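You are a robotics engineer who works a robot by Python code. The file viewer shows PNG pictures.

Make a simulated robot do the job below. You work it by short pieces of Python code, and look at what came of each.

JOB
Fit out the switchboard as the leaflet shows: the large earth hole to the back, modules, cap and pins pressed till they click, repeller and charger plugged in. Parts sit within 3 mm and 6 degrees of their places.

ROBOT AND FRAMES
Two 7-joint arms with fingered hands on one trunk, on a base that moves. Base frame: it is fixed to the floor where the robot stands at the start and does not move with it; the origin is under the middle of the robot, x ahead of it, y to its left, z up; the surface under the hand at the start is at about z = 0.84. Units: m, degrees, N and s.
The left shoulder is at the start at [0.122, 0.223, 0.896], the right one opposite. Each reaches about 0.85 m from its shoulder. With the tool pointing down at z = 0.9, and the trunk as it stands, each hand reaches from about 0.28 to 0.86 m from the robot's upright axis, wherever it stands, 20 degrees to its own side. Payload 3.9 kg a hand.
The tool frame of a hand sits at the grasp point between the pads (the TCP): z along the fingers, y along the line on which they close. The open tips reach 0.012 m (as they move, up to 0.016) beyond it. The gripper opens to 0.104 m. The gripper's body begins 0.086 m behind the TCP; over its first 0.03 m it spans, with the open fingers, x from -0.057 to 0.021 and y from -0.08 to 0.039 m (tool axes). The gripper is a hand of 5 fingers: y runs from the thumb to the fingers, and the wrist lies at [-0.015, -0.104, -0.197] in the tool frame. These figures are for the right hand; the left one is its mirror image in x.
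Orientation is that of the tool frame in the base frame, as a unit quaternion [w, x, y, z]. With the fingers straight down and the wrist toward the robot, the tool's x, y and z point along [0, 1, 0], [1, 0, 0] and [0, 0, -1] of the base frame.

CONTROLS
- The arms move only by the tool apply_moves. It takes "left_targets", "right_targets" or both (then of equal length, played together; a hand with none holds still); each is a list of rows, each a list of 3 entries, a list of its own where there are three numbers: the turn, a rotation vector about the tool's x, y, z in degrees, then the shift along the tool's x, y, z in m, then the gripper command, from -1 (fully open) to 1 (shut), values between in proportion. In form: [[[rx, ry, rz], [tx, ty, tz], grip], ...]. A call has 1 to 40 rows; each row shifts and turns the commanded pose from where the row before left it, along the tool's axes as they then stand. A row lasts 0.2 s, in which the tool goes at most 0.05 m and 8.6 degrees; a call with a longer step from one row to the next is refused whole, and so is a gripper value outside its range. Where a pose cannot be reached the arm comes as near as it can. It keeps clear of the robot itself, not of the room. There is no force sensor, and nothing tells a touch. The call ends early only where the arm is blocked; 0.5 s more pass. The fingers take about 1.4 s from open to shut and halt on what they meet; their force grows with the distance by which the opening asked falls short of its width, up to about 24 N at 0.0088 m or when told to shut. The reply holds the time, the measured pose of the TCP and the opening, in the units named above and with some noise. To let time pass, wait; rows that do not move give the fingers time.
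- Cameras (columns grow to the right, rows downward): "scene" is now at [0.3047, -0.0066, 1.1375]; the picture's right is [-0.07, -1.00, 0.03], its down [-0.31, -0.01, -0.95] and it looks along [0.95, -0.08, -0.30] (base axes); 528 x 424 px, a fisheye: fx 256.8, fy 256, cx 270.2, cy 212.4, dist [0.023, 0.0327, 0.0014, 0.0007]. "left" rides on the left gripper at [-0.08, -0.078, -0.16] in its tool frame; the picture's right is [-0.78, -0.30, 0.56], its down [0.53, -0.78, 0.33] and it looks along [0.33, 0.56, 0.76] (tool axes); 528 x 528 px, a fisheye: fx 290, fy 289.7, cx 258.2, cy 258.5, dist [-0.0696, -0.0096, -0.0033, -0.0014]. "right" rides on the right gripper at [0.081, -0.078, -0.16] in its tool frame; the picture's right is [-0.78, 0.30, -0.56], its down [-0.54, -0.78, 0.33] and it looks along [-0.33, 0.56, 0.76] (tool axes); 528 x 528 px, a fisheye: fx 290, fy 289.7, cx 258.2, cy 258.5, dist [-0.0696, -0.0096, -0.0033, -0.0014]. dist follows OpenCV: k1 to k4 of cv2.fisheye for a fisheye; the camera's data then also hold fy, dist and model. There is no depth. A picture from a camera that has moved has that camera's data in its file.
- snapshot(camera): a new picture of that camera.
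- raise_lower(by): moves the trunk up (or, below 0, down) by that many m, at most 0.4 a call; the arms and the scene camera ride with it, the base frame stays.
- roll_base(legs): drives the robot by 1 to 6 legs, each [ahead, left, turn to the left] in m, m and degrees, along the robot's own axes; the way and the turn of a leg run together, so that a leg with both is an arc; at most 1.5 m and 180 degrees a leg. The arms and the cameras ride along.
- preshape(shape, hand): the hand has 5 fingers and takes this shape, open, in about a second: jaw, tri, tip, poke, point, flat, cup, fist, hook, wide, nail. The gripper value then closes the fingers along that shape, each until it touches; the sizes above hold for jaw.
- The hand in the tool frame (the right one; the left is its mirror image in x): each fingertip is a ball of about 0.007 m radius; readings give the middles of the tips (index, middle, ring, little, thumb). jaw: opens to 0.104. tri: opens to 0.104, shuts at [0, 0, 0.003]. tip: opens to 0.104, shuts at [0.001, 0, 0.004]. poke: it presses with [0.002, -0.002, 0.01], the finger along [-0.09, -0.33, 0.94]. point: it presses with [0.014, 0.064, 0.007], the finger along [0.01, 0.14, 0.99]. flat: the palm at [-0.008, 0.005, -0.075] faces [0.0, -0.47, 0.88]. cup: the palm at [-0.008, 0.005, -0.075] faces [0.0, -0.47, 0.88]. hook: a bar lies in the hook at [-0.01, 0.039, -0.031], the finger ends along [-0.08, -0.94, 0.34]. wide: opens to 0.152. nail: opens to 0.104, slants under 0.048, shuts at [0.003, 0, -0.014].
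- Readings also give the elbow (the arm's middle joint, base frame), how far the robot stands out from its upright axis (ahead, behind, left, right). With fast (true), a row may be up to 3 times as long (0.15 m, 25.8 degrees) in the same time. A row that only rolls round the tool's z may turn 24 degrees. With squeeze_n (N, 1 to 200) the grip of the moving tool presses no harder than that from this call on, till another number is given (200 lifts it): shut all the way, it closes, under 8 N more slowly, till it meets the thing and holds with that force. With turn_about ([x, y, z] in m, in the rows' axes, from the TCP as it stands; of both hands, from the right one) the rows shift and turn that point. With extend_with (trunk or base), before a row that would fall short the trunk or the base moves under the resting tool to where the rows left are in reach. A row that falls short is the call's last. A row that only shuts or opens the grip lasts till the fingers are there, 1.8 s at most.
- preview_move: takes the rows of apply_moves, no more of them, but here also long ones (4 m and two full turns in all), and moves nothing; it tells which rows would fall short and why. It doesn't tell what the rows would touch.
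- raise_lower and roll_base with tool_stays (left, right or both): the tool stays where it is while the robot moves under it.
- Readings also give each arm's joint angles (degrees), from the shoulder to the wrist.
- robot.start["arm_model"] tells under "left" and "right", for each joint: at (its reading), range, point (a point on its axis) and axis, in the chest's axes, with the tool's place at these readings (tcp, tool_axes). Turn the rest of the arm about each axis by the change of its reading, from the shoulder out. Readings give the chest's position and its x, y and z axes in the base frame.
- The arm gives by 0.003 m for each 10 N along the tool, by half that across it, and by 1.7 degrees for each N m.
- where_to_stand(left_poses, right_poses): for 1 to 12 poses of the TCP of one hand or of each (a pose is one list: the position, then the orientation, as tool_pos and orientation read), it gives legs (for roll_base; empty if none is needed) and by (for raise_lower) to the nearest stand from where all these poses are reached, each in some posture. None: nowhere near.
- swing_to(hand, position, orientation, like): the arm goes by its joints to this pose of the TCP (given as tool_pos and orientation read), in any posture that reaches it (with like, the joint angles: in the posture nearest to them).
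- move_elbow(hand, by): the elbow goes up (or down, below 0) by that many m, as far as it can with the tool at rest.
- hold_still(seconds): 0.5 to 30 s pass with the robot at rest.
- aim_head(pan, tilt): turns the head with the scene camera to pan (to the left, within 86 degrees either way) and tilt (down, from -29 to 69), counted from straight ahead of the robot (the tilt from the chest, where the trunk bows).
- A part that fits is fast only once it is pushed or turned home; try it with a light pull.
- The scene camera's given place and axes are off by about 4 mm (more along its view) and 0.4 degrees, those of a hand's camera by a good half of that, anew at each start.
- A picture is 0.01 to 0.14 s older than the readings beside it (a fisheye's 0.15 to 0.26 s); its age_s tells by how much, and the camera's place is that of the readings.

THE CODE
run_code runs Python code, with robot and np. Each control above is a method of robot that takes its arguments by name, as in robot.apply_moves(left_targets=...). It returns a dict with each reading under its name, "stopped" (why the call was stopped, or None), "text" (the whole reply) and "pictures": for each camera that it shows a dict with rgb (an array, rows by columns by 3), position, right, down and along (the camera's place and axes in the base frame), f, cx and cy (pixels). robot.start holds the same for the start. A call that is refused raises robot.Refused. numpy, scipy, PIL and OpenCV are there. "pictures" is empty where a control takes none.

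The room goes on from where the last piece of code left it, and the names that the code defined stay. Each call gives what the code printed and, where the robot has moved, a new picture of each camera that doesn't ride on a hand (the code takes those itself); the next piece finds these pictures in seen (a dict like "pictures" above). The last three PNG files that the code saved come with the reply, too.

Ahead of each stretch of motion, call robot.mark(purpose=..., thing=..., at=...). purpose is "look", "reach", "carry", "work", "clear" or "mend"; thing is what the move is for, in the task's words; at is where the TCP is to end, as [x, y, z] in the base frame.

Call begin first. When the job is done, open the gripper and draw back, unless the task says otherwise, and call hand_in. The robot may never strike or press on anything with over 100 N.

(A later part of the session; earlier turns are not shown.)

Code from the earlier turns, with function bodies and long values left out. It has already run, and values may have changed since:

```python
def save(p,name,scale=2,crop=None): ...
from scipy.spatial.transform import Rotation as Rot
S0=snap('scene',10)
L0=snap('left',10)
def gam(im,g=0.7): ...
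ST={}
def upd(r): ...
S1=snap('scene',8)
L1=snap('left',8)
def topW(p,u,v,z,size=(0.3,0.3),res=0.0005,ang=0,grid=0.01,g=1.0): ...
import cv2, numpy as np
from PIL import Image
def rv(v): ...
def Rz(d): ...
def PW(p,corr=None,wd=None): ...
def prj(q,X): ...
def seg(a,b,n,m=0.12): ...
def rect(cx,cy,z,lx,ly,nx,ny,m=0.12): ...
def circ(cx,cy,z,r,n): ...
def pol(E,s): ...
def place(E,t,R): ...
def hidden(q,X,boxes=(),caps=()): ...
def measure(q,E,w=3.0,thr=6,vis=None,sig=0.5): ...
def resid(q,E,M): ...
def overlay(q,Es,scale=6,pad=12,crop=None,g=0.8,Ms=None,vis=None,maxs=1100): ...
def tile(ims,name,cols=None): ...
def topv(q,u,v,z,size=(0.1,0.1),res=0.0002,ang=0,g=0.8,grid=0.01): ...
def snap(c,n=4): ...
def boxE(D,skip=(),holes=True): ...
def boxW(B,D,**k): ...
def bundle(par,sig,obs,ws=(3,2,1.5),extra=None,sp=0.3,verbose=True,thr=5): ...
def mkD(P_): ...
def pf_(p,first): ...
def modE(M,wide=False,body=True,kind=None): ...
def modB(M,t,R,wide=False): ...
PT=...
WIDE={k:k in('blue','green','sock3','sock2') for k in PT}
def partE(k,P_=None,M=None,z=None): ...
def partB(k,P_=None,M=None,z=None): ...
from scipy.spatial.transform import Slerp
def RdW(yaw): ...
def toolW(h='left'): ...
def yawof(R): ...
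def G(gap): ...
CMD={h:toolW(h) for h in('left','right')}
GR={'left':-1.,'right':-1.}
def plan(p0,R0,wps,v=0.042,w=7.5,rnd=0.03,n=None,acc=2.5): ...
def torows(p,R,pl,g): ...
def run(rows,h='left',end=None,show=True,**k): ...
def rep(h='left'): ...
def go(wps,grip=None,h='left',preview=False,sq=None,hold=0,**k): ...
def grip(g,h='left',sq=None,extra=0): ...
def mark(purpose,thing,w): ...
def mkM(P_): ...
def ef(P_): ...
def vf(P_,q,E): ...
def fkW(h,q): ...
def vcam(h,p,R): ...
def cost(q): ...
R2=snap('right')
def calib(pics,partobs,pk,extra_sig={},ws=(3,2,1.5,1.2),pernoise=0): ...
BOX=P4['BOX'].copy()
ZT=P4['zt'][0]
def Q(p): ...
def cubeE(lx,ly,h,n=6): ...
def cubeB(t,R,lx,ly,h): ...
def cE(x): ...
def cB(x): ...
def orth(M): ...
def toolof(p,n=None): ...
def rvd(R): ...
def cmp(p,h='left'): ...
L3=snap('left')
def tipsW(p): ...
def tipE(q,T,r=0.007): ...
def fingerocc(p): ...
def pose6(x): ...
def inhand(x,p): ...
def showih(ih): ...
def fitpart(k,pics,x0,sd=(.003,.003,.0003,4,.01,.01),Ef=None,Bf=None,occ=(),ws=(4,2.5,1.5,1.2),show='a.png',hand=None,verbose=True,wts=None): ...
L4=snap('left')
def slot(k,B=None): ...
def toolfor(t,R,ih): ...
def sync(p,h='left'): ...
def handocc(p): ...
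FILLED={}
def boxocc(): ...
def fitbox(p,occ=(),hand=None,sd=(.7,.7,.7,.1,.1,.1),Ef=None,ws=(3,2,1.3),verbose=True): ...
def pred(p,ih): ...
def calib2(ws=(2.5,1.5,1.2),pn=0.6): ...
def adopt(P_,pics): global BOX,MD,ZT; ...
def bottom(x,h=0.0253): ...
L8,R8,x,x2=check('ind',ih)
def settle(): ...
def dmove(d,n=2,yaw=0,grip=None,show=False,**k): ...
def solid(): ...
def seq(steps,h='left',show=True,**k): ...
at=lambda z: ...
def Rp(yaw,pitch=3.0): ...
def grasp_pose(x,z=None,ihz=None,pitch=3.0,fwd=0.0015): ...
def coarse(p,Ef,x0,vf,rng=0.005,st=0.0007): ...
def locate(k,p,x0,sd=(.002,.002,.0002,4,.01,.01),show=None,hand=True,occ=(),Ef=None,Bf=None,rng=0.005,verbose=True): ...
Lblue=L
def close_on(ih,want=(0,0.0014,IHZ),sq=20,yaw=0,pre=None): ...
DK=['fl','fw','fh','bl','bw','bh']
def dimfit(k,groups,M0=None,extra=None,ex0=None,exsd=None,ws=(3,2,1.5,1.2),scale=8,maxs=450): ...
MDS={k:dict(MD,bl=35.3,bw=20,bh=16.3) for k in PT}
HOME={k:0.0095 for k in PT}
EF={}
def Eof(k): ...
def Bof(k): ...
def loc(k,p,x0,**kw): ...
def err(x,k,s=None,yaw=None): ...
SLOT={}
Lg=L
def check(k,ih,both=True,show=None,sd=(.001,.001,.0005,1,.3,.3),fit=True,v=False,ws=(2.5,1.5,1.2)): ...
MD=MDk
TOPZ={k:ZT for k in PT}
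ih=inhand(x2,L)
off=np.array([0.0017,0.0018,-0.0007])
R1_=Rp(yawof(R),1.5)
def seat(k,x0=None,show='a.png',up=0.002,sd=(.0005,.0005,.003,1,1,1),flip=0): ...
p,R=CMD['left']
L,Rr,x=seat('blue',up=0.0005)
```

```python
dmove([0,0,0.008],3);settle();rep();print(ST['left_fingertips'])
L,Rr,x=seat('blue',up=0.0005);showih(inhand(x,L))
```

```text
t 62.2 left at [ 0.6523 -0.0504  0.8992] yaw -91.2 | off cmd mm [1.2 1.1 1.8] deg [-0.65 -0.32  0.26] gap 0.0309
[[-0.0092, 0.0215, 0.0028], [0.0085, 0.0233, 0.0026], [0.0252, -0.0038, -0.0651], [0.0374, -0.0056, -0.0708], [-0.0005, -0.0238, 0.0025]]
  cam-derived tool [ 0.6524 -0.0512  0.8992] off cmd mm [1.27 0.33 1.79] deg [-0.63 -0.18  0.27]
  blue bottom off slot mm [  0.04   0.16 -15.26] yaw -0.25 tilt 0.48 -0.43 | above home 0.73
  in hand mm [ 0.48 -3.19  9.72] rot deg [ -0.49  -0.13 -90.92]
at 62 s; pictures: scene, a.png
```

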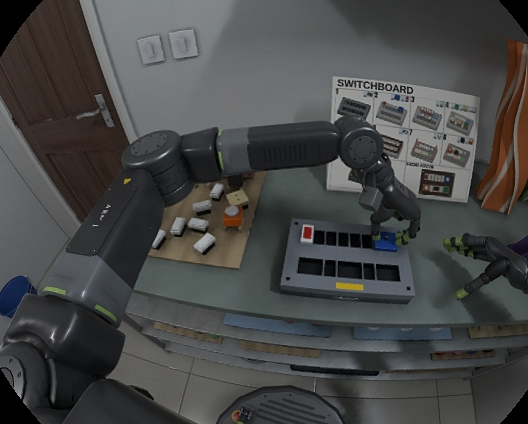

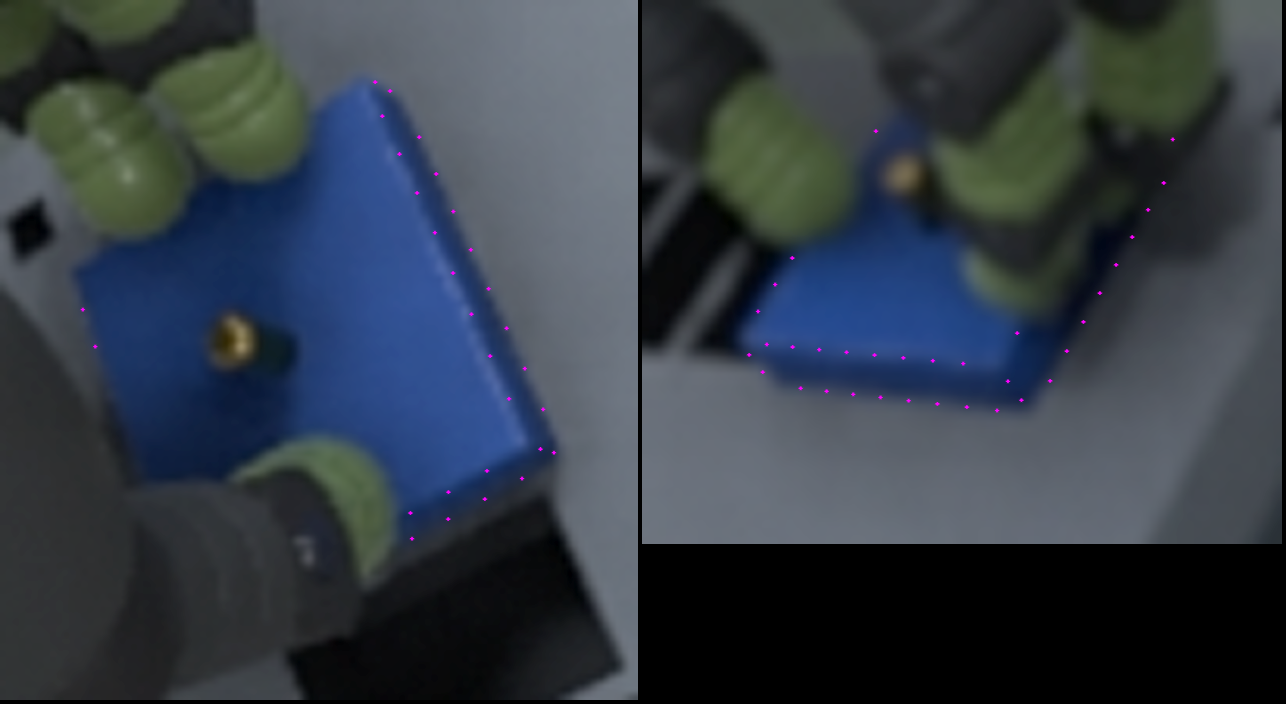

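```python
p,R=CMD['left']
seq([(None,G(0.055),1),([p[0],p[1],0.8932],None,2)],show=False)
grip(G(0.038),sq=4);settle();rep()
L,Rr,x=seat('blue',up=0.0005,show='a.png');showih(inhand(x,L))
dmove([0,0,0.0045],2);settle();rep();print(ST['left_fingertips'])
L,Rr,x=seat('blue',up=0.001,show='b.png');showih(inhand(x,L))
```

```text
t 65.0 left at [ 0.6503 -0.0495  0.8921] yaw -91.4 | off cmd mm [-0.8  2.  -1.1] deg [-0.09 -0.14  0.04] gap 0.045
t 65.5 left at [ 0.6502 -0.0496  0.8922] yaw -91.4 | off cmd mm [-0.9  1.9 -1. ] deg [-0.09 -0.14  0.04] gap 0.0444
  cam-derived tool [ 0.6512 -0.0501  0.8933] off cmd mm [0.11 1.43 0.1 ] deg [-0.09 -0.01 -0.03]
  blue bottom off slot mm [  0.03   0.1  -15.73] yaw -0.10 tilt 0.50 -0.05 | above home 0.27
  in hand mm [ 1.83 -2.09  4.3 ] rot deg [ -0.73  -0.7  -91.37]
t 66.8 left at [ 0.6513 -0.0511  0.899 ] yaw -91.5 | off cmd mm [0.2 0.4 1.3] deg [-0.29 -0.39 -0.08] gap 0.0358
[[-0.0084, 0.0235, 0.0022], [0.0089, 0.0233, 0.0042], [0.025, -0.0061, -0.062], [0.0368, -0.0075, -0.068], [0.0, -0.0254, 0.0029]]
  cam-derived tool [ 0.6516 -0.0516  0.8997] off cmd mm [ 0.49 -0.03  2.  ] deg [-0.24 -0.16 -0.02]
  blue bottom off slot mm [  0.13   0.14 -15.52] yaw -0.14 tilt 0.39 -0.44 | above home 0.48
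  in hand mm [ 1.32 -3.51 10.52] rot deg [ -0.88  -0.48 -91.32]
at 67 s; pictures: scene, a.png, b.png
```

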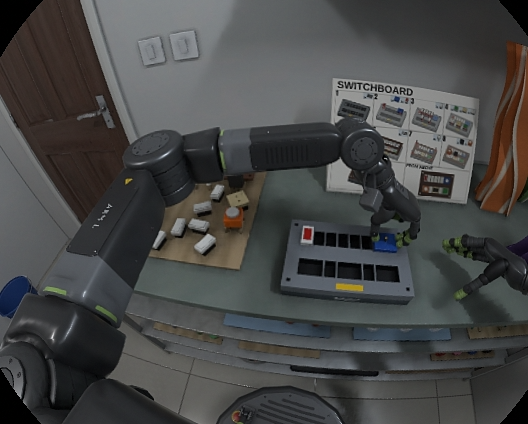

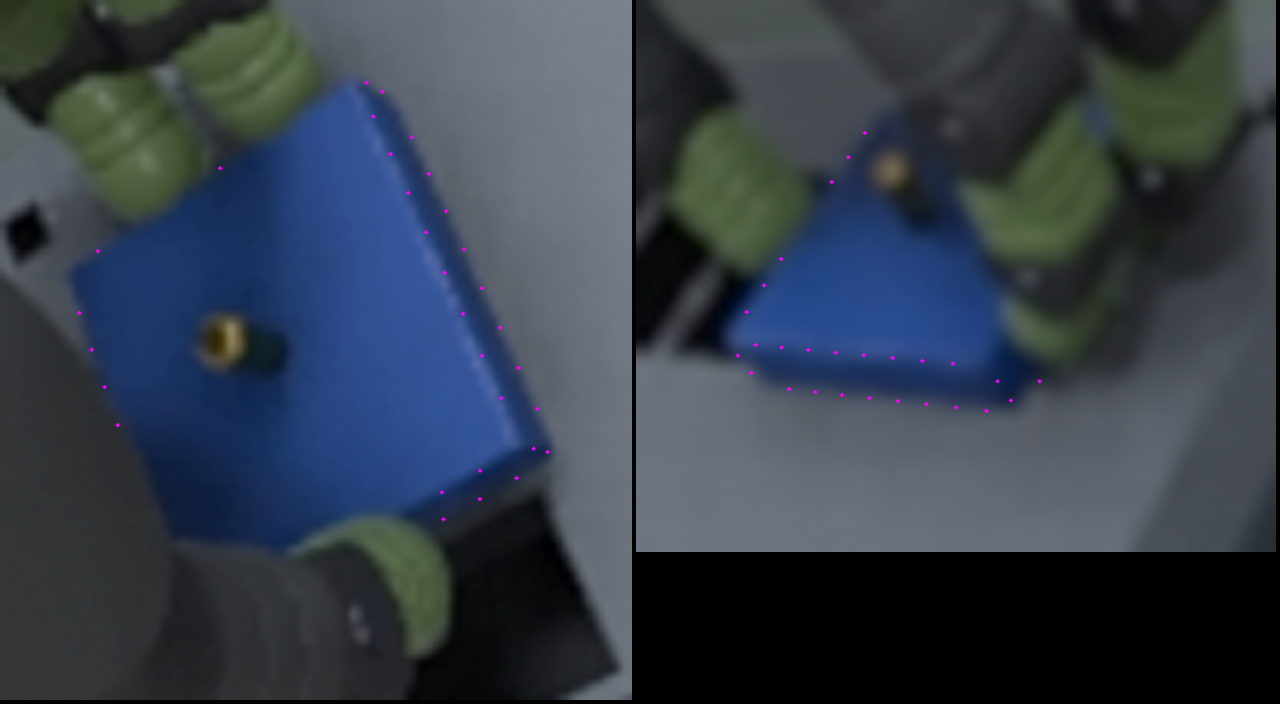

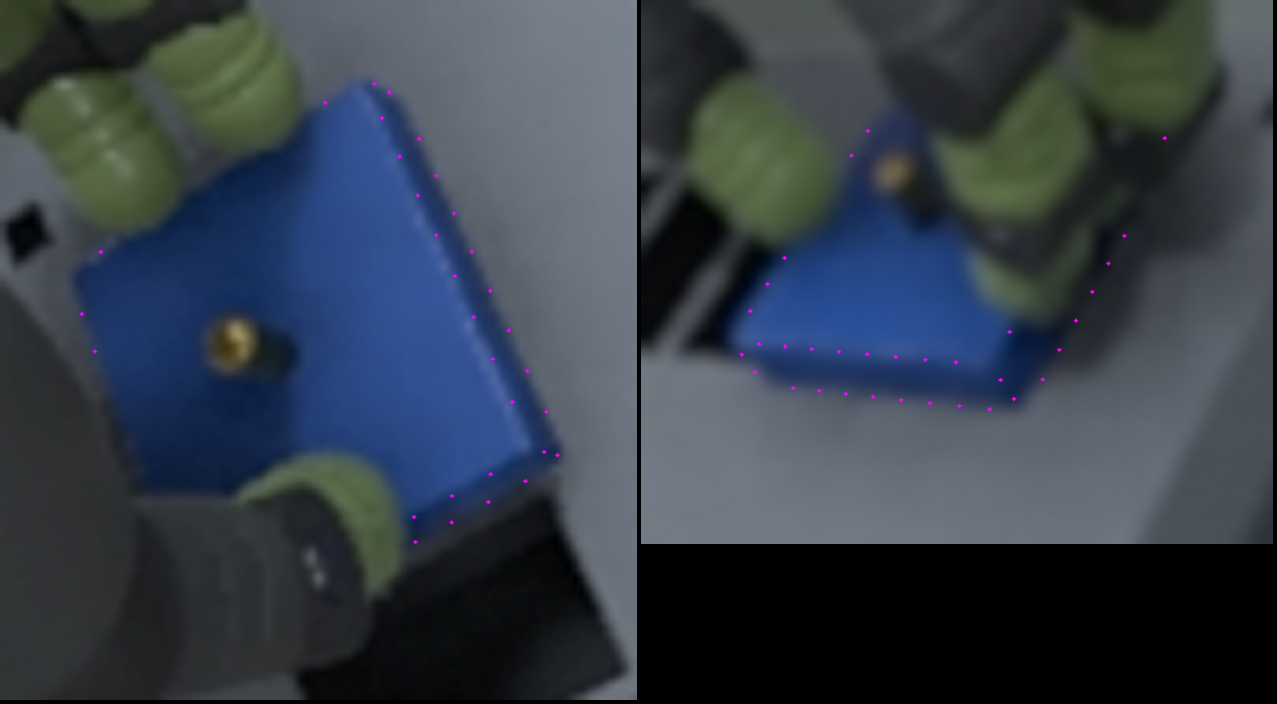

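```python
FILLED['blue']=modB(MDS['blue'],slot('blue')+[0,0,0.0095],Rz(BOX[3]),True)[:1]
PT.update(swG=[0.6142,0.3294,-26.5],swE=[0.6518,0.4131,4.3],swF=[0.6641,0.3647,83.6],swD=[0.7224,0.3772,116.3],swC=[0.7823,0.3579,-3.4],swB=[0.7894,0.4719,90.4],swA=[0.7728,0.5228,-28.5])
def rockR(ex): return rv(np.radians([0,-ex[3],0]))
def rockE(ex):
    E=pol(rect(0,0,0,ex[0],ex[1],7,4,0.15),0);E[:,:3]*=1e-3;return place(E,np.array([0,0,ex[2]*1e-3]),rockR(ex))
def rockB(ex,t,R): return [(t+R@(np.array([0,0,ex[2]*1e-3])+rockR(ex)@np.array([0,0,-0.0015])),R@rockR(ex),np.array([ex[0]/2e3,ex[1]/2e3,0.0015])-1e-4)]
sw=['swG','swE','swF','swD','swC']
par={'D':[45,23.3,9.2,35.2,20,16.2],'ex':[38,19,3,4],**{k:PT[k] for k in sw}};sig={'D':[.5,.5,.5,.3,.3,.5],'ex':[3,2,2,3],**{k:[.001,.001,2] for k in sw}}
def geo(P_,k): return dict(MD,**dict(zip(DK,P_['D']))),np.array([P_[k][0],P_[k][1],ZT]),Rz(P_[k][2])
obs=[]
for p in [Lblue,S0,L1,L0]:
    ef=lambda P_:np.vstack([place(np.vstack([modE(geo(P_,k)[0]),rockE(P_['ex'])]),*geo(P_,k)[1:]) for k in sw])
    vf=lambda P_,q,E:~hidden(q,E[:,:3],sum([modB(*geo(P_,k))+rockB(P_['ex'],*geo(P_,k)[1:]) for k in sw],[]))
    obs.append(((lambda P_,q=Q(p):q),ef,vf,0.6 if p is Lblue else 0.3))
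P7,SD,Ms,rs=bundle(par,sig,obs,ws=(2,1.5,1.2,1.0),thr=3)
for k in sig: print(k,P7[k],SD[k])
tile([overlay(o[0](P7),o[1](P7),vis=[o[2](P7,o[0](P7),o[1](P7))],scale=8,maxs=m,pad=4) for o,m in zip(obs[:2],(1150,700))],'a.png')
Image.fromarray(topv(Q(Lblue),0.815,0.39,0.873,(0.22,0.1),0.00018)).save('b.png')
```

```text
n/med: [(294, 0.13), (334, 0.2), (298, 0.22), (337, 0.27)]
D [44.8372 23.1473  8.9339 35.1629 20.0925 16.0008] [0.1045 0.0778 0.2022 0.2032 0.1767 0.2936]
ex [37.6508 17.5725  3.5382  0.9956] [0.1188 0.102  0.1619 0.5665]
swG [  0.6144   0.3297 -26.4772] [0.0001 0.0001 0.3536]
swE [0.6518 0.4128 4.0004] [0.0001 0.0001 0.3223]
swF [ 0.6642  0.3645 83.6577] [0.0001 0.0001 0.2944]
swD [  0.7223   0.377  116.2241] [0.0001 0.0001 0.3129]
swC [ 0.7822  0.3577 -3.7226] [0.0001 0.0001 0.2632]
at 67 s; pictures: a.png, b.png
```

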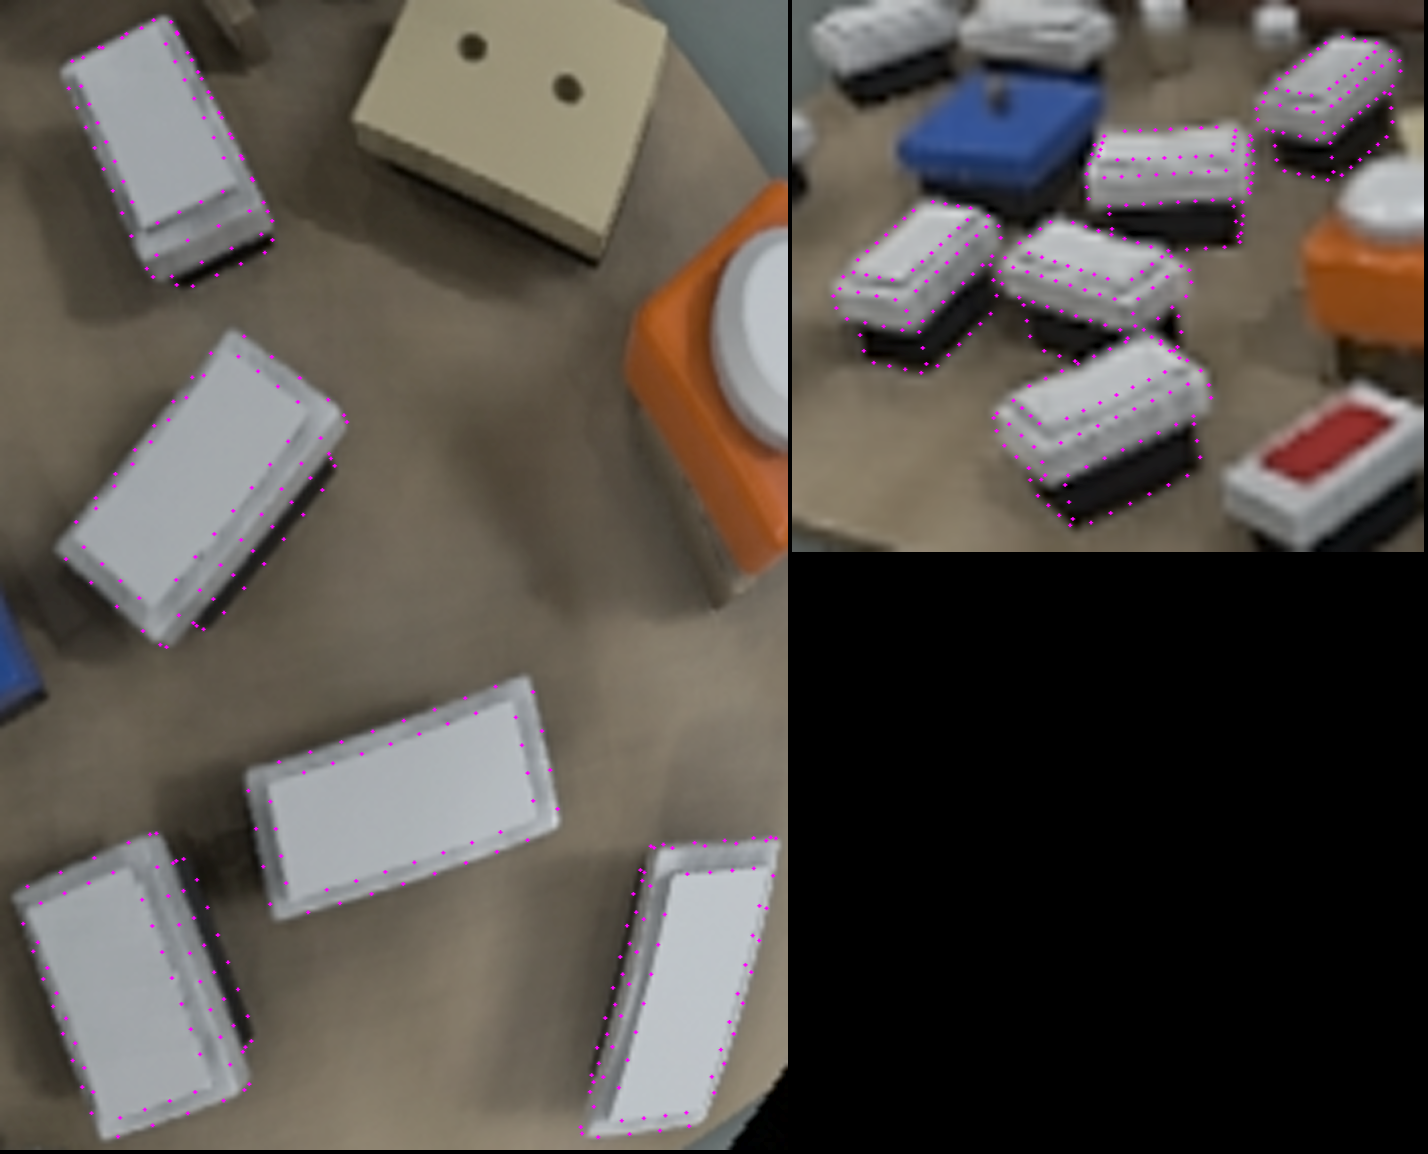

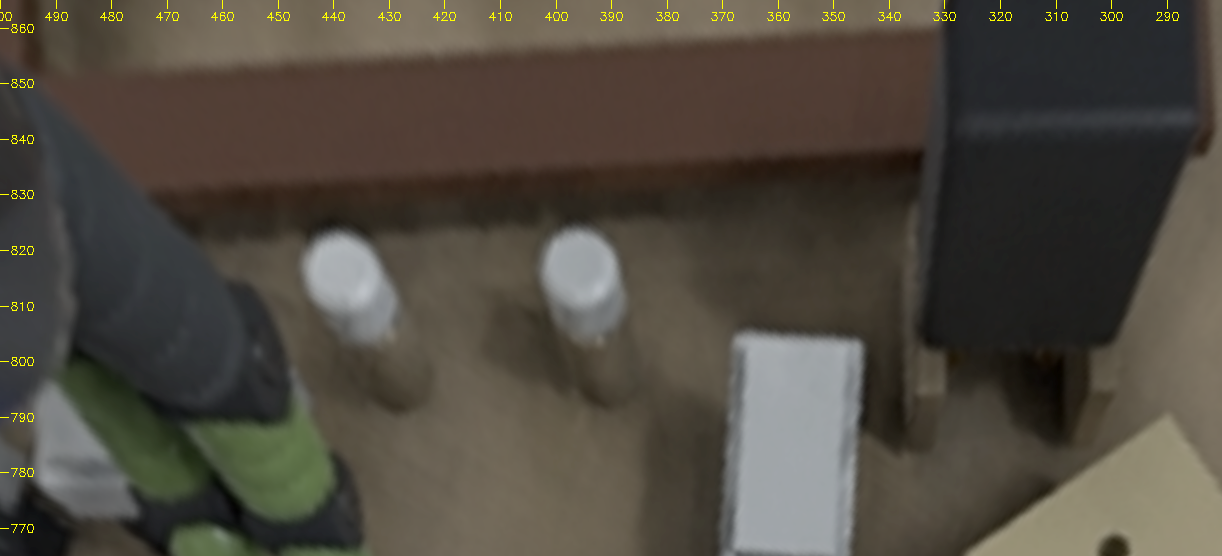

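```python
par={'D':P7['D'],'ex':P7['ex'][:3],**{k:list(P7[k])+[0] for k in sw}};sig={'D':[.3,.3,.3,.3,.3,.3],'ex':[1,1,1],**{k:[.001,.001,2,5] for k in sw}}
obs=[]
exk=lambda P_,k:np.r_[P_['ex'],P_[k][3]]
for p in [Lblue,S0,L1,L0,S1]:
    ef=lambda P_:np.vstack([place(np.vstack([modE(geo(P_,k)[0]),rockE(exk(P_,k))]),*geo(P_,k)[1:]) for k in sw])
    vf=lambda P_,q,E:~hidden(q,E[:,:3],sum([modB(*geo(P_,k))+rockB(exk(P_,k),*geo(P_,k)[1:]) for k in sw],[]))
    obs.append(((lambda P_,q=Q(p):q),ef,vf,0.6 if p is Lblue else 0.3))
P8,SD,Ms,rs=bundle(par,sig,obs,ws=(2,1.5,1.2,1.0),thr=3)
for k in sig: print(k,P8[k],SD[k])
def cropat(p,X,r=30,s=8,g=0.9):
    uv=prj(Q(p),X).round().astype(int);im=p['rgb'][max(0,uv[1]-r):uv[1]+r,max(0,uv[0]-r):uv[0]+r];return gam(cv2.resize(im,None,fx=s,fy=s,interpolation=cv2.INTER_CUBIC),g)
tile([cropat(L3,[0.6144,0.3297,0.87],50,7),cropat(Lg,[0.7223,0.377,0.87],45,7),cropat(R2,[0.6144,0.3297,0.87],25,14),cropat(S0,[0.6144,0.3297,0.87],20,16),cropat(S0,[0.7223,0.377,0.87],20,16),cropat(S0,[0.789,0.472,0.87],20,16)],'a.png',3)
save(gam(R2['rgb']),'b.png',12,(305,110,395,170))
```

```text
n/med: [(295, 0.13), (333, 0.19), (299, 0.22), (337, 0.27), (359, 0.18)]
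D [44.8313 23.1439  8.9417 35.1458 20.144  15.955 ] [0.0993 0.0753 0.1662 0.1989 0.1703 0.2223]
ex [37.6337 17.5539  3.598 ] [0.1275 0.1015 0.1499]
swG [  0.6144   0.3297 -26.5044   0.6282] [0.0001 0.0001 0.3514 1.5099]
swE [0.6518 0.4128 4.0132 0.4294] [0.0001 0.0001 0.3286 1.3164]
swF [ 0.6642  0.3646 83.6345 -0.1408] [0.0001 0.0001 0.2902 1.6424]
swD [  0.7223   0.377  116.2128   0.2267] [0.0001 0.0001 0.3226 1.6511]
swC [ 0.7822  0.3577 -3.7245  1.3429] [0.0001 0.0001 0.2615 0.7588]
at 67 s; pictures: b.png
```

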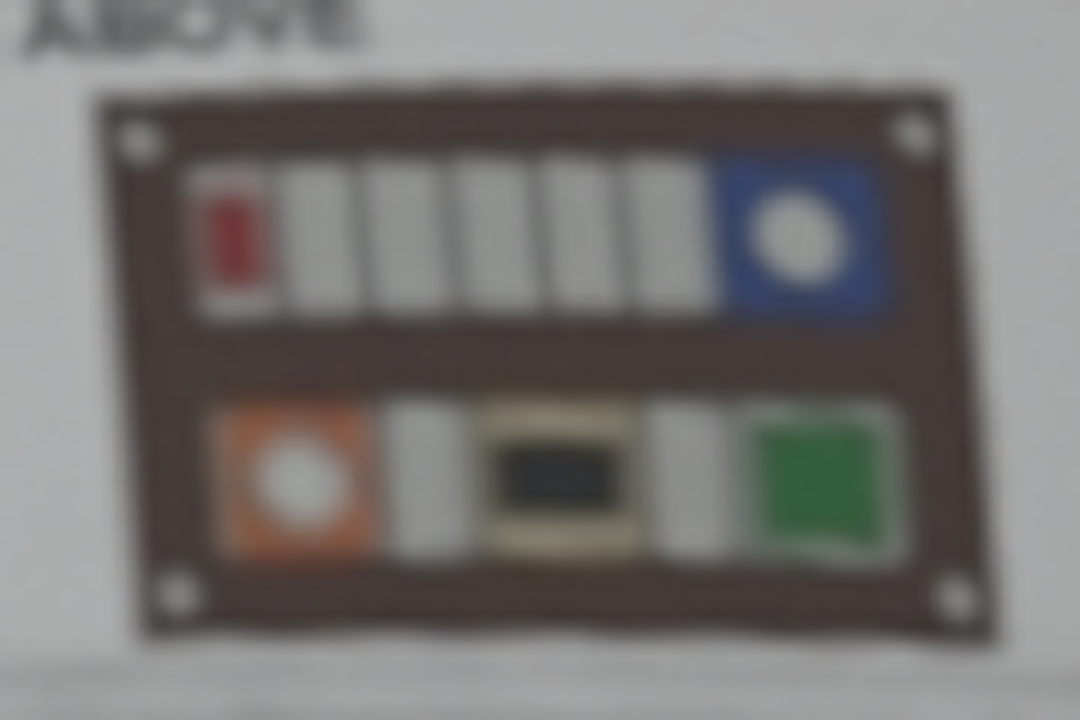

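```python
EXR=np.array([37.63,17.55,3.6,0]);SWS=['swA','swB','swC','swD','swE','swF','swG']
for k in sw: PT[k]=list(P8[k][:3])
for k in SWS:
    MDS[k]=dict(MD,fl=44.83,fw=23.14,fh=9.0,bl=35.1,bw=20.1,bh=16.3);EF[k]=(lambda k=k:np.vstack([modE(MDS[k]),rockE(EXR)]))
BF={k:(lambda t,R,k=k:modB(MDS[k],t,R)+rockB(EXR,t,R)) for k in SWS}
def Bof(k): return BF[k] if k in BF else (lambda t,R:modB(MDS[k],t,R,WIDE[k]))
CMD['left']=(CMD['left'][0]+[0.0007,0.0007,0],CMD['left'][1])
PITCH=1.5;WANT=np.array([0.0003,0.0,0.0015]);NAME={k:'switch module' for k in SWS};NAME.update(green='green module',sock2='two-pin socket',sock3='three-pin socket')
def gpose(x,yaw,want=None,pitch=None):
    R=Rp(yaw,PITCH if pitch is None else pitch);return np.array(x[:3])-R@(WANT if want is None else want),R
def travel(tp,tR,zs,grip=None,out=0.035,inn=0.03,via=None,preview=False,v=0.042,**kw):
    p,R=CMD['left'];a=p.copy();a[2]=max(p[2]+out,min(zs,p[2]+0.06));b=tp+[0,0,inn];b[2]=max(b[2],min(zs,tp[2]+0.06))
    m=(a+b)/2;m[2]=max(zs+0.005,m[2]);Rm=Slerp([0,1],Rot.from_matrix([R,tR]))(0.5).as_matrix() if via is None else via
    wps=[(a,R),(m,Rm),(b,tR),(tp,tR)]
    t=go(wps,preview=True,grip=grip,v=v,rnd=0.025)
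    if preview or not t.startswith('every row'): print(t[:400]);assert preview or t.startswith('every row');return
    return go(wps,grip=grip,v=v,rnd=0.025,**kw)
def reach(k,yaw,gap=0.056,up=0.017,want=None,via=None,show='a.png'):
    x0=np.array([*PT[k][:2],TOPZ[k],PT[k][2],0,0]);tp,tR=gpose(x0,yaw,want)
    mark('reach',NAME[k],tp);travel(tp+[0,0,up],tR,0.935,grip=G(gap),via=via,sq=200);settle()
    L=snap('left');cmp(L);x,im=loc(k,L,x0,rng=0.004,show=show);print('  moved from the earlier fit by',np.round((x[:2]-x0[:2])*1e3,1),round(x[3]-x0[3],1))
    return L,x
def take(k,L,x,yaw,want=None,sq=20,show='b.png',pre=None):
    hy=x[3]+90*round((yaw-x[3])/90);tp,tR=gpose(x,hy,want);a,Ra=toolof(L);d=tp-a;dy=(hy-yawof(Ra)+180)%360-180
    assert np.linalg.norm(d[:2])<0.006 and abs(dy)<5 and -0.03<d[2]<0,(d,dy)
    p,R=CMD['left'];R1=Rz(dy)@R
    seq([(p+d,pre,4,R1),(None,None,1),(None,1.0,1)],show=False,squeeze_n=sq);settle();rep()
    Lg=snap('left');xg,im=loc(k,Lg,x,rng=0.004,show=show);ih=inhand(xg,Lg);showih(ih);return Lg,xg,ih
mark('clear','regulator module',CMD['left'][0]+[0,0,0.03]);GR['left']=G(0.056)
L,x=reach('swG',PT['swG'][2])
Lg,xg,ih=take('swG',L,x,PT['swG'][2])
```

```text
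t 70.6 left at [0.6143 0.3294 0.8915] yaw -26.6 | off cmd mm [-0.   0.   0.1] deg [ 0.17 -0.2  -0.1 ] gap 0.0557
  cam-derived tool [0.6136 0.3289 0.8913] off cmd mm [-0.79 -0.51 -0.09] deg [ 0.12 -0.07 -0.11]
n/med: [(61, 0.2)]
swG fit [  0.6139   0.3279   0.8729 -26.6603   0.0003  -0.    ] sd [0.0001 0.0001 0.0002 0.362  0.01   0.01  ]
  moved from the earlier fit by [-0.5 -1.8] -0.2
t 74.3 left at [0.6141 0.3298 0.8743] yaw -26.6 | off cmd mm [-0.5  1.6 -0.2] deg [ 0.17 -0.2  -0.05] gap 0.0359
n/med: [(47, 0.42)]
swG fit [  0.6126   0.3298   0.8729 -27.1035   0.0006  -0.0001] sd [0.0002 0.0001 0.0002 0.4067 0.01   0.01  ]
  in hand mm [-0.46 -1.13  1.42] rot deg [-1.47 -0.15  0.54]
at 74 s; pictures: scene, a.png, b.png
```

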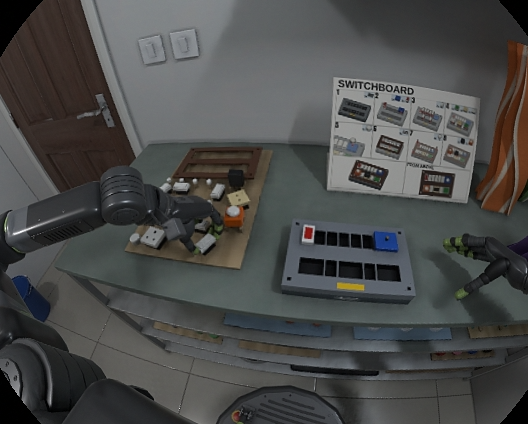

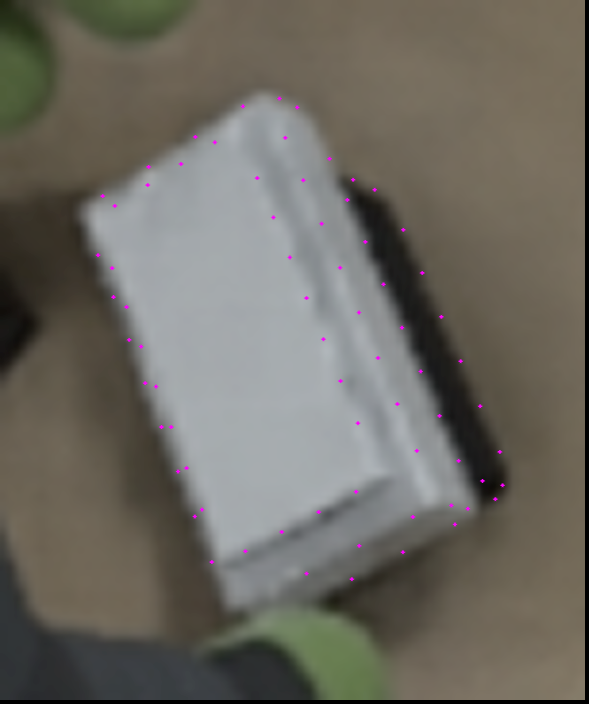

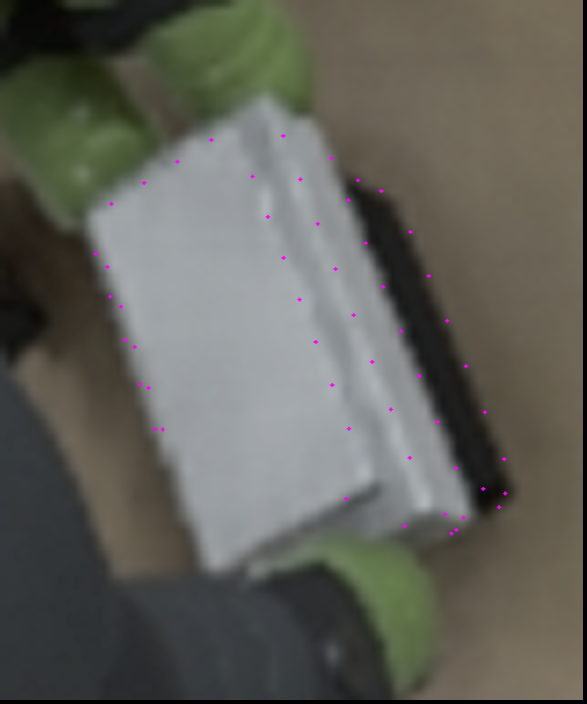

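```python
print(ST['left_fingertips']);print(L4['st']['left_fingertips']);print(L8['st']['left_fingertips'])
x2,im=fitpart('swG',[Lg],xg,sd=(.002,.002,.001,3,3,3),Ef=lambda:Eof('swG'),Bf=Bof('swG'),hand=Lg,show=None,ws=(2.5,1.5,1.2));showih(inhand(x2,Lg))
cr=lambda p:gam(cv2.resize(p['rgb'][250:395,215:335],None,fx=6,fy=6,interpolation=cv2.INTER_CUBIC),0.8)
tile([cr(L4),cr(Lg)],'a.png')
```

```text
[[-0.0091, 0.0256, 0.0041], [0.0082, 0.0252, 0.0048], [0.0231, -0.0073, -0.0636], [0.0358, -0.007, -0.0693], [-0.0002, -0.0283, 0.0022]]
[[-0.0091, 0.0292, 0.0038], [0.0095, 0.0291, 0.0028], [0.0245, -0.0064, -0.0617], [0.0358, -0.0071, -0.0672], [-0.0001, -0.0263, 0.0031]]
[[-0.0077, 0.0266, 0.0035], [0.0095, 0.0291, 0.0028], [0.0257, -0.0054, -0.0652], [0.037, -0.006, -0.0698], [-0.0001, -0.0263, 0.0031]]
n/med: [(49, 0.16)]
swG fit [  0.6125   0.3296   0.8729 -27.1578   1.4377  -0.7459] sd [0.0004 0.0002 0.0007 0.3789 0.4327 0.5697]
  in hand mm [-0.69 -1.06  1.38] rot deg [-1.49  1.47  0.57]
at 74 s; pictures: a.png
```

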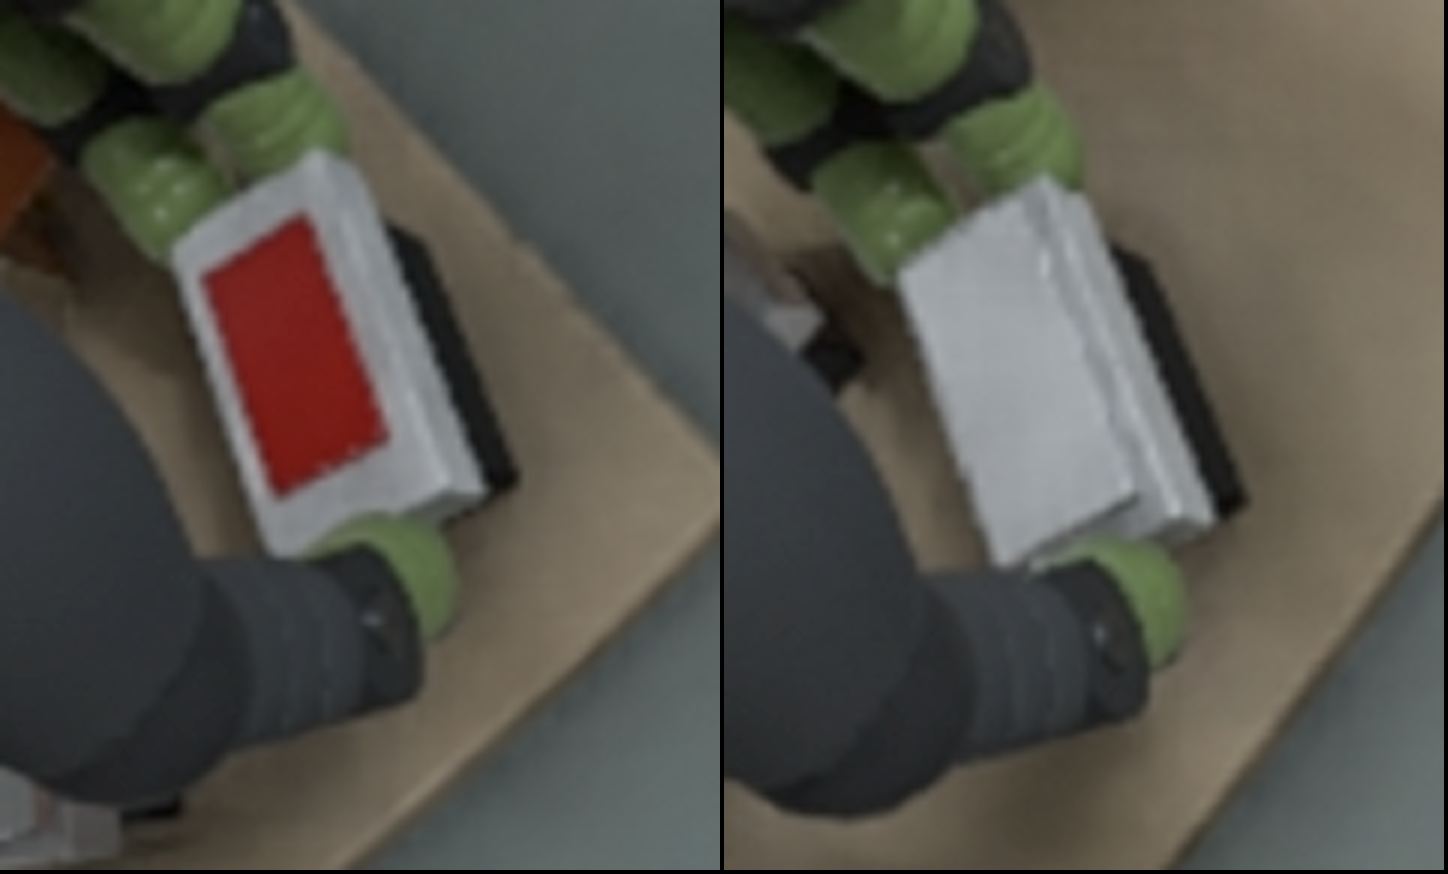

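```python
def inhand_fit(k,Lg,xg,show=None):
    x2,im=fitpart(k,[Lg],xg,sd=(.002,.002,.0003,3,2,2),Ef=lambda:Eof(k),Bf=Bof(k),hand=Lg,show=show,ws=(2.5,1.5,1.2));ih=inhand(x2,Lg);showih(ih);return ih
def sl_(k): return slot(SLOT.get(k,k))
def carry(k,ih,flip=0,h=0.0155,via=None,show='a.png'):
    tp,tR=toolfor(sl_(k)+[0,0,HOME[k]+0.016+h],Rz(BOX[3]+flip),ih);assert abs(yawof(tR))<8,yawof(tR)
    mark('carry',NAME[k],tp-[0,0,h+0.012]);travel(tp,tR,0.95,inn=0.02,via=via,v=0.04);settle()
    L,Rr,x,x2=check(k,ih,show=show,sd=(.0007,.0007,.0005,.7,.7,.7));return L,x,x2
def mix(x,x2): return 0.4*np.array(x)+0.6*np.array(x2)
def lower(k,ih,x,h=0.001,show='b.png',n=4):
    e,dy=err(x,k);assert np.linalg.norm(e[:2])<0.006 and abs(dy)<4
    dmove([-e[0],-e[1],h-e[2]],n,yaw=-dy if abs(dy)>0.4 else 0);settle()
    L,Rr,x,x2=check(k,ih,show=show,sd=(.0007,.0007,.0005,.7,.7,.7));return L,x,x2
ih=inhand_fit('swG',Lg,xg);SLOT['swG']='s1'
L,x,x2=carry('swG',ih)
L,x,x2=lower('swG',ih,mix(x,x2))
```

```text
n/med: [(47, 0.16)]
swG fit [  0.6125   0.3296   0.8729 -27.1589   1.4099  -0.7083] sd [0.0002 0.0001 0.0003 0.3935 0.4237 0.6236]
  in hand mm [-0.68 -1.05  1.4 ] rot deg [-1.47  1.43  0.57]
t 77.6 left at [0.6536 0.091  0.9211] yaw 0.4 | off cmd mm [-0.7  0.6 -0.5] deg [-0.03 -0.36 -0.17] gap 0.0359
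  cam-derived tool [0.6542 0.0918 0.9205] off cmd mm [ 0.02  1.44 -1.18] deg [-0.12 -0.3  -0.3 ]
  swG bottom off slot mm [ 0.16  1.39 14.32] yaw -0.30 tilt -0.12 -0.30 | above home 30.32
  swG bottom off slot mm [ 0.33  1.64 14.41] yaw -0.46 tilt 0.15 -0.64 | above home 30.41
  swG bottom off slot mm [ 0.26  1.54 14.37] yaw -0.40 tilt 0.04 -0.50 | above home 30.37
  cam-derived tool [0.6539 0.0908 0.9073] off cmd mm [-0.08  1.98 -0.93] deg [-0.08 -0.39 -0.3 ]
  swG bottom off slot mm [-0.17  0.41  1.19] yaw -0.30 tilt -0.08 -0.39 | above home 17.19
  swG bottom off slot mm [-0.09  0.59  1.16] yaw -0.35 tilt -0.12 -0.52 | above home 17.16
at 80 s; pictures: scene, a.png, b.png
```

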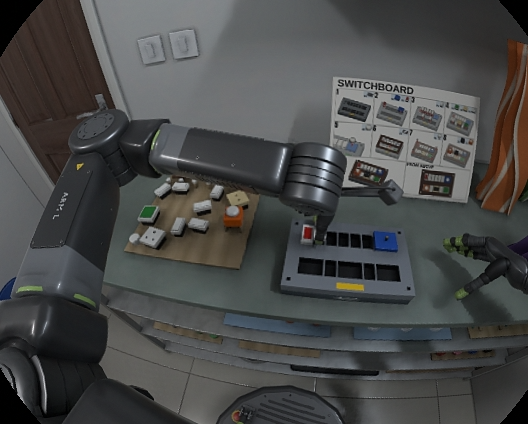

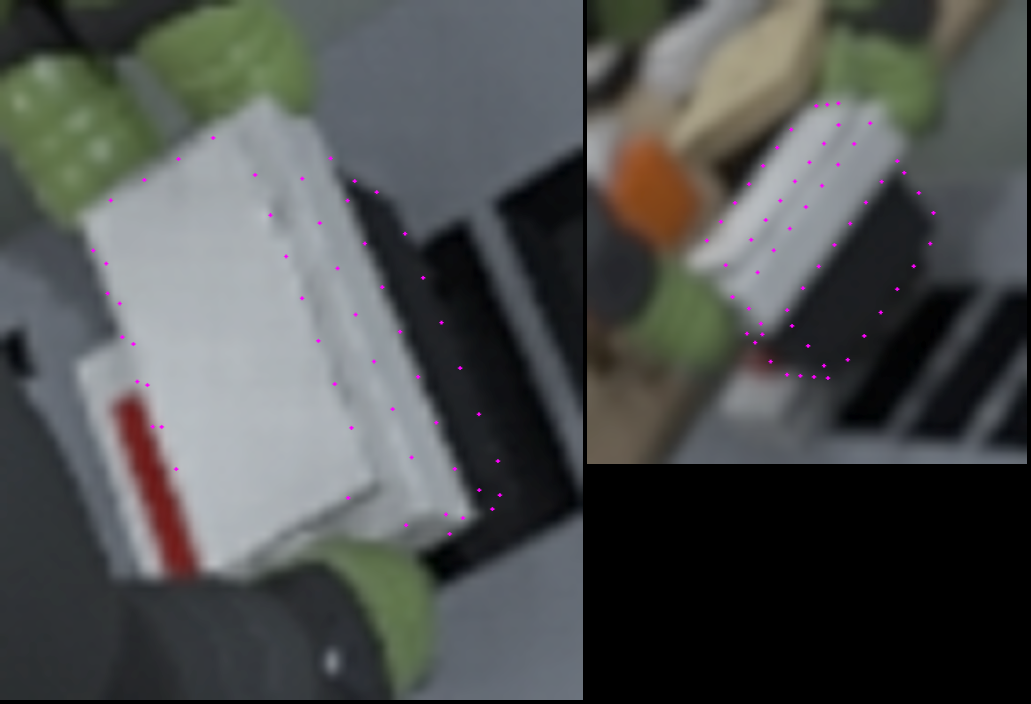

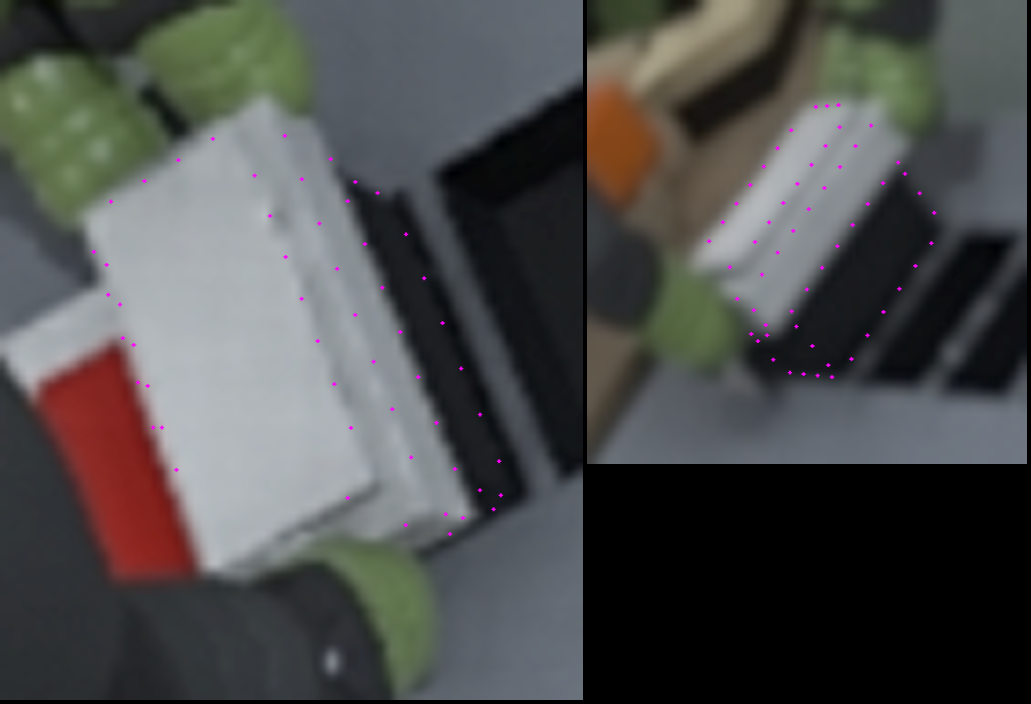

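```python
ZTIP=0.0132
def insert(k,ih,L,x,show=None):
    e,dy=err(x,k);assert np.abs(e[:2]).max()<0.0009 and abs(dy)<1.5,(e,dy)
    a,Ra=toolof(L);p,R=CMD['left'];dz=BOX[2]+ZTIP+0.0009-a[2];assert -0.018<dz<-0.008
    mark('work',NAME[k],[a[0],a[1],BOX[2]+ZTIP+0.001])
    seq([(p+[-e[0],-e[1],-0.0008],None,1),(p+[-e[0],-e[1],dz],None,5)],show=False);settle()
    L,Rr,x,x2=check(k,ih,show=show,sd=(.0007,.0007,.002,.7,.7,.7));assert x2[2]-BOX[2]-HOME[k]<0.0055
    return L
def press(k,L,gap=0.054,show='a.png',flip=0,deep=0.0038):
    a,Ra=toolof(L);p,R=CMD['left'];off=np.clip(a-p,-0.003,0.003);off[2]=np.clip(off[2],-0.0015,0.001);z0=BOX[2]+ZTIP+HOME[k]-0.0095
    at=lambda z:np.array([p[0],p[1],z-off[2]])
    seq([(None,G(gap),1),(at(z0+0.0043),None,2),(None,1.0,1),(at(z0-deep),None,3)],show=False,squeeze_n=22);settle();rep()
    L,Rr,x=seat(k,up=0.0005,show=show,flip=flip);showih(inhand(x,L));return at,z0,x
def pull(k,at,z0,show='b.png',flip=0,w=0.045):
    seq([(at(z0+0.0006),G(w+0.007),2),(None,None,1)],show=False)
    seq([(None,G(w-0.008),1),(None,None,1),(at(z0+0.0041),None,2)],show=False,squeeze_n=4);settle();rep()
    L,Rr,x=seat(k,up=0.001,show=show,flip=flip);showih(inhand(x,L));return x
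L=insert('swG',ih,L,mix(x,x2))
at,z0,x=press('swG',L)
```

```text
swG bottom off slot mm [-0.12  0.52  1.17] yaw -0.33 tilt -0.10 -0.47 | above home 17.17
  cam-derived tool [0.6547 0.0898 0.896 ] off cmd mm [0.66 1.44 1.7 ] deg [-0.1  -0.41 -0.24]
  swG bottom off slot mm [  0.71  -0.65 -10.12] yaw -0.24 tilt -0.10 -0.41 | above home 5.88
  swG bottom off slot mm [ 0.55  0.01 -9.41] yaw -0.74 tilt 0.88 -0.53 | above home 6.59
Traceback (most recent call last):
  File "code52", line 19, in <module>
    L=insert('swG',ih,L,mix(x,x2))
  File "code52", line 8, in insert
    L,Rr,x,x2=check(k,ih,show=show,sd=(.0007,.0007,.002,.7,.7,.7));assert x2[2]-BOX[2]-HOME[k]<0.0055
                                                                          ^^^^^^^^^^^^^^^^^^^^^^^^^^^
AssertionError
at 82 s; pictures: scene
```

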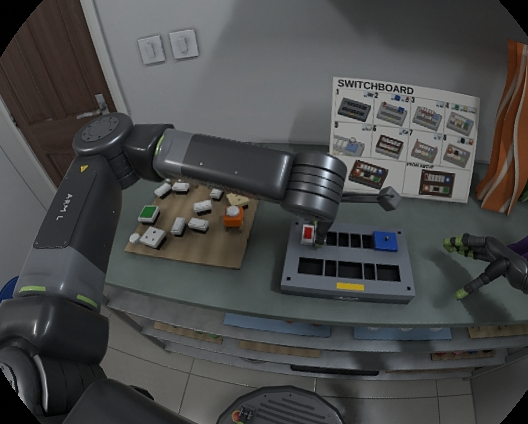

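```python
def press(k,off,gap=0.054,show='a.png',flip=0,deep=0.0042,dv=0.0):
    p,R=CMD['left'];z0=BOX[2]+ZTIP+HOME[k]-0.0095
    at=lambda z:np.array([p[0],p[1]+dv,z-off])
    seq([(at(z0+0.0043),G(gap),1),(None,None,1),(None,1.0,1),(at(z0-deep),None,3)],show=False,squeeze_n=22);settle();rep()
    L,Rr,x=seat(k,up=0.0005,show=show,flip=flip);showih(inhand(x,L));return at,z0,x
at,z0,x=press('swG',-0.0008,dv=-0.0005)
if x[2]-BOX[2]-HOME['swG']<0.001: x=pull('swG',at,z0)
```

```text
t 84.4 left at [0.655  0.088  0.8937] yaw 0.4 | off cmd mm [0.9 0.2 4.6] deg [-0.19 -0.38 -0.17] gap 0.0366
  cam-derived tool [0.6546 0.0889 0.8944] off cmd mm [0.57 1.03 5.36] deg [-0.22 -0.55 -0.18]
  swG bottom off slot mm [  0.67   0.22 -11.11] yaw -0.35 tilt 1.86 -0.36 | above home 4.88
  in hand mm [ 0.23 -0.99  0.79] rot deg [-1.27  3.51  0.72]
at 84 s; pictures: scene, a.png
```

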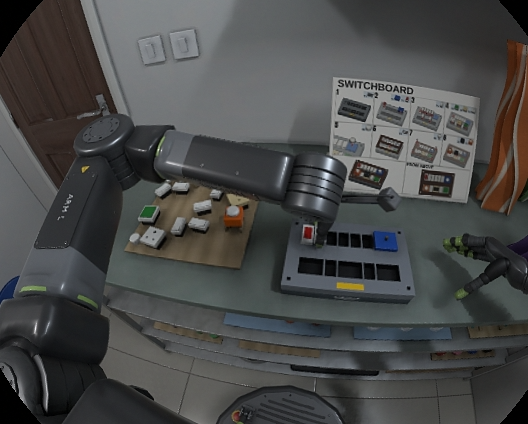

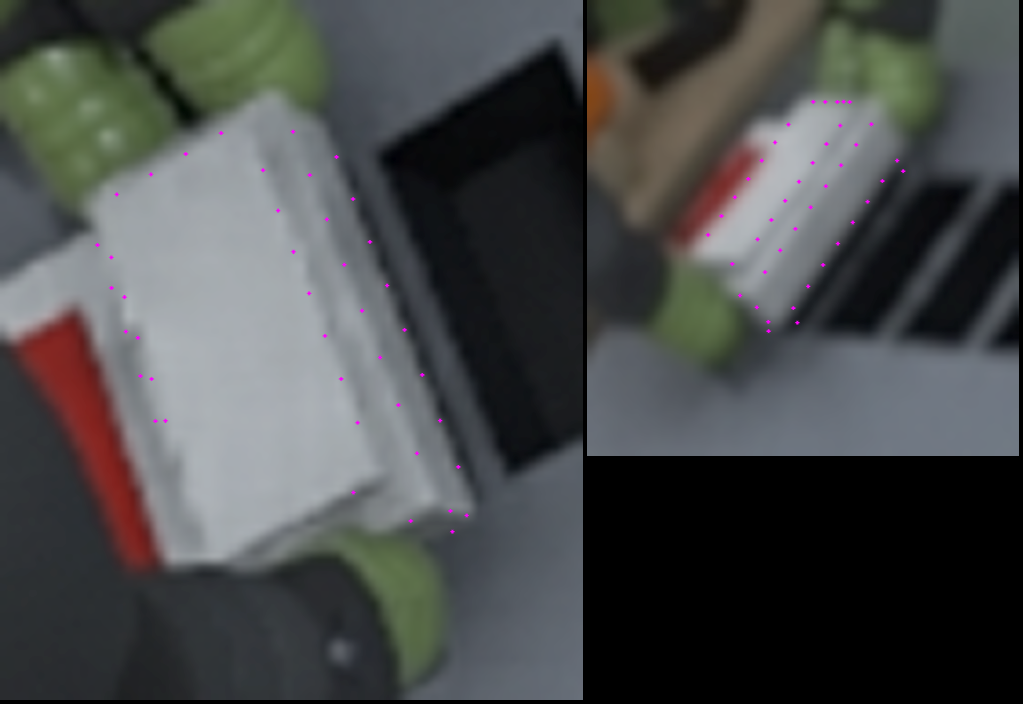

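```python
seq([(at(0.8945),None,1),(None,G(0.054),1),(at(z0+0.0043),None,1)],show=False);settle();rep()
L,Rr,x=seat('swG',up=0.003);showih(inhand(x,L))
```

```text
t 86.8 left at [0.6541 0.0882 0.8979] yaw 0.1 | off cmd mm [0.  0.4 0.3] deg [-0.03 -0.36 -0.43] gap 0.0546
  cam-derived tool [0.654  0.0893 0.8982] off cmd mm [-0.1   1.47  0.62] deg [-0.18 -0.33 -0.31]
  swG bottom off slot mm [  0.52   0.08 -10.84] yaw 0.08 tilt 1.78 -0.68 | above home 5.14
  in hand mm [-0.22 -0.54  4.29] rot deg [-1.82  3.39  0.17]
at 87 s; pictures: scene, a.png
```

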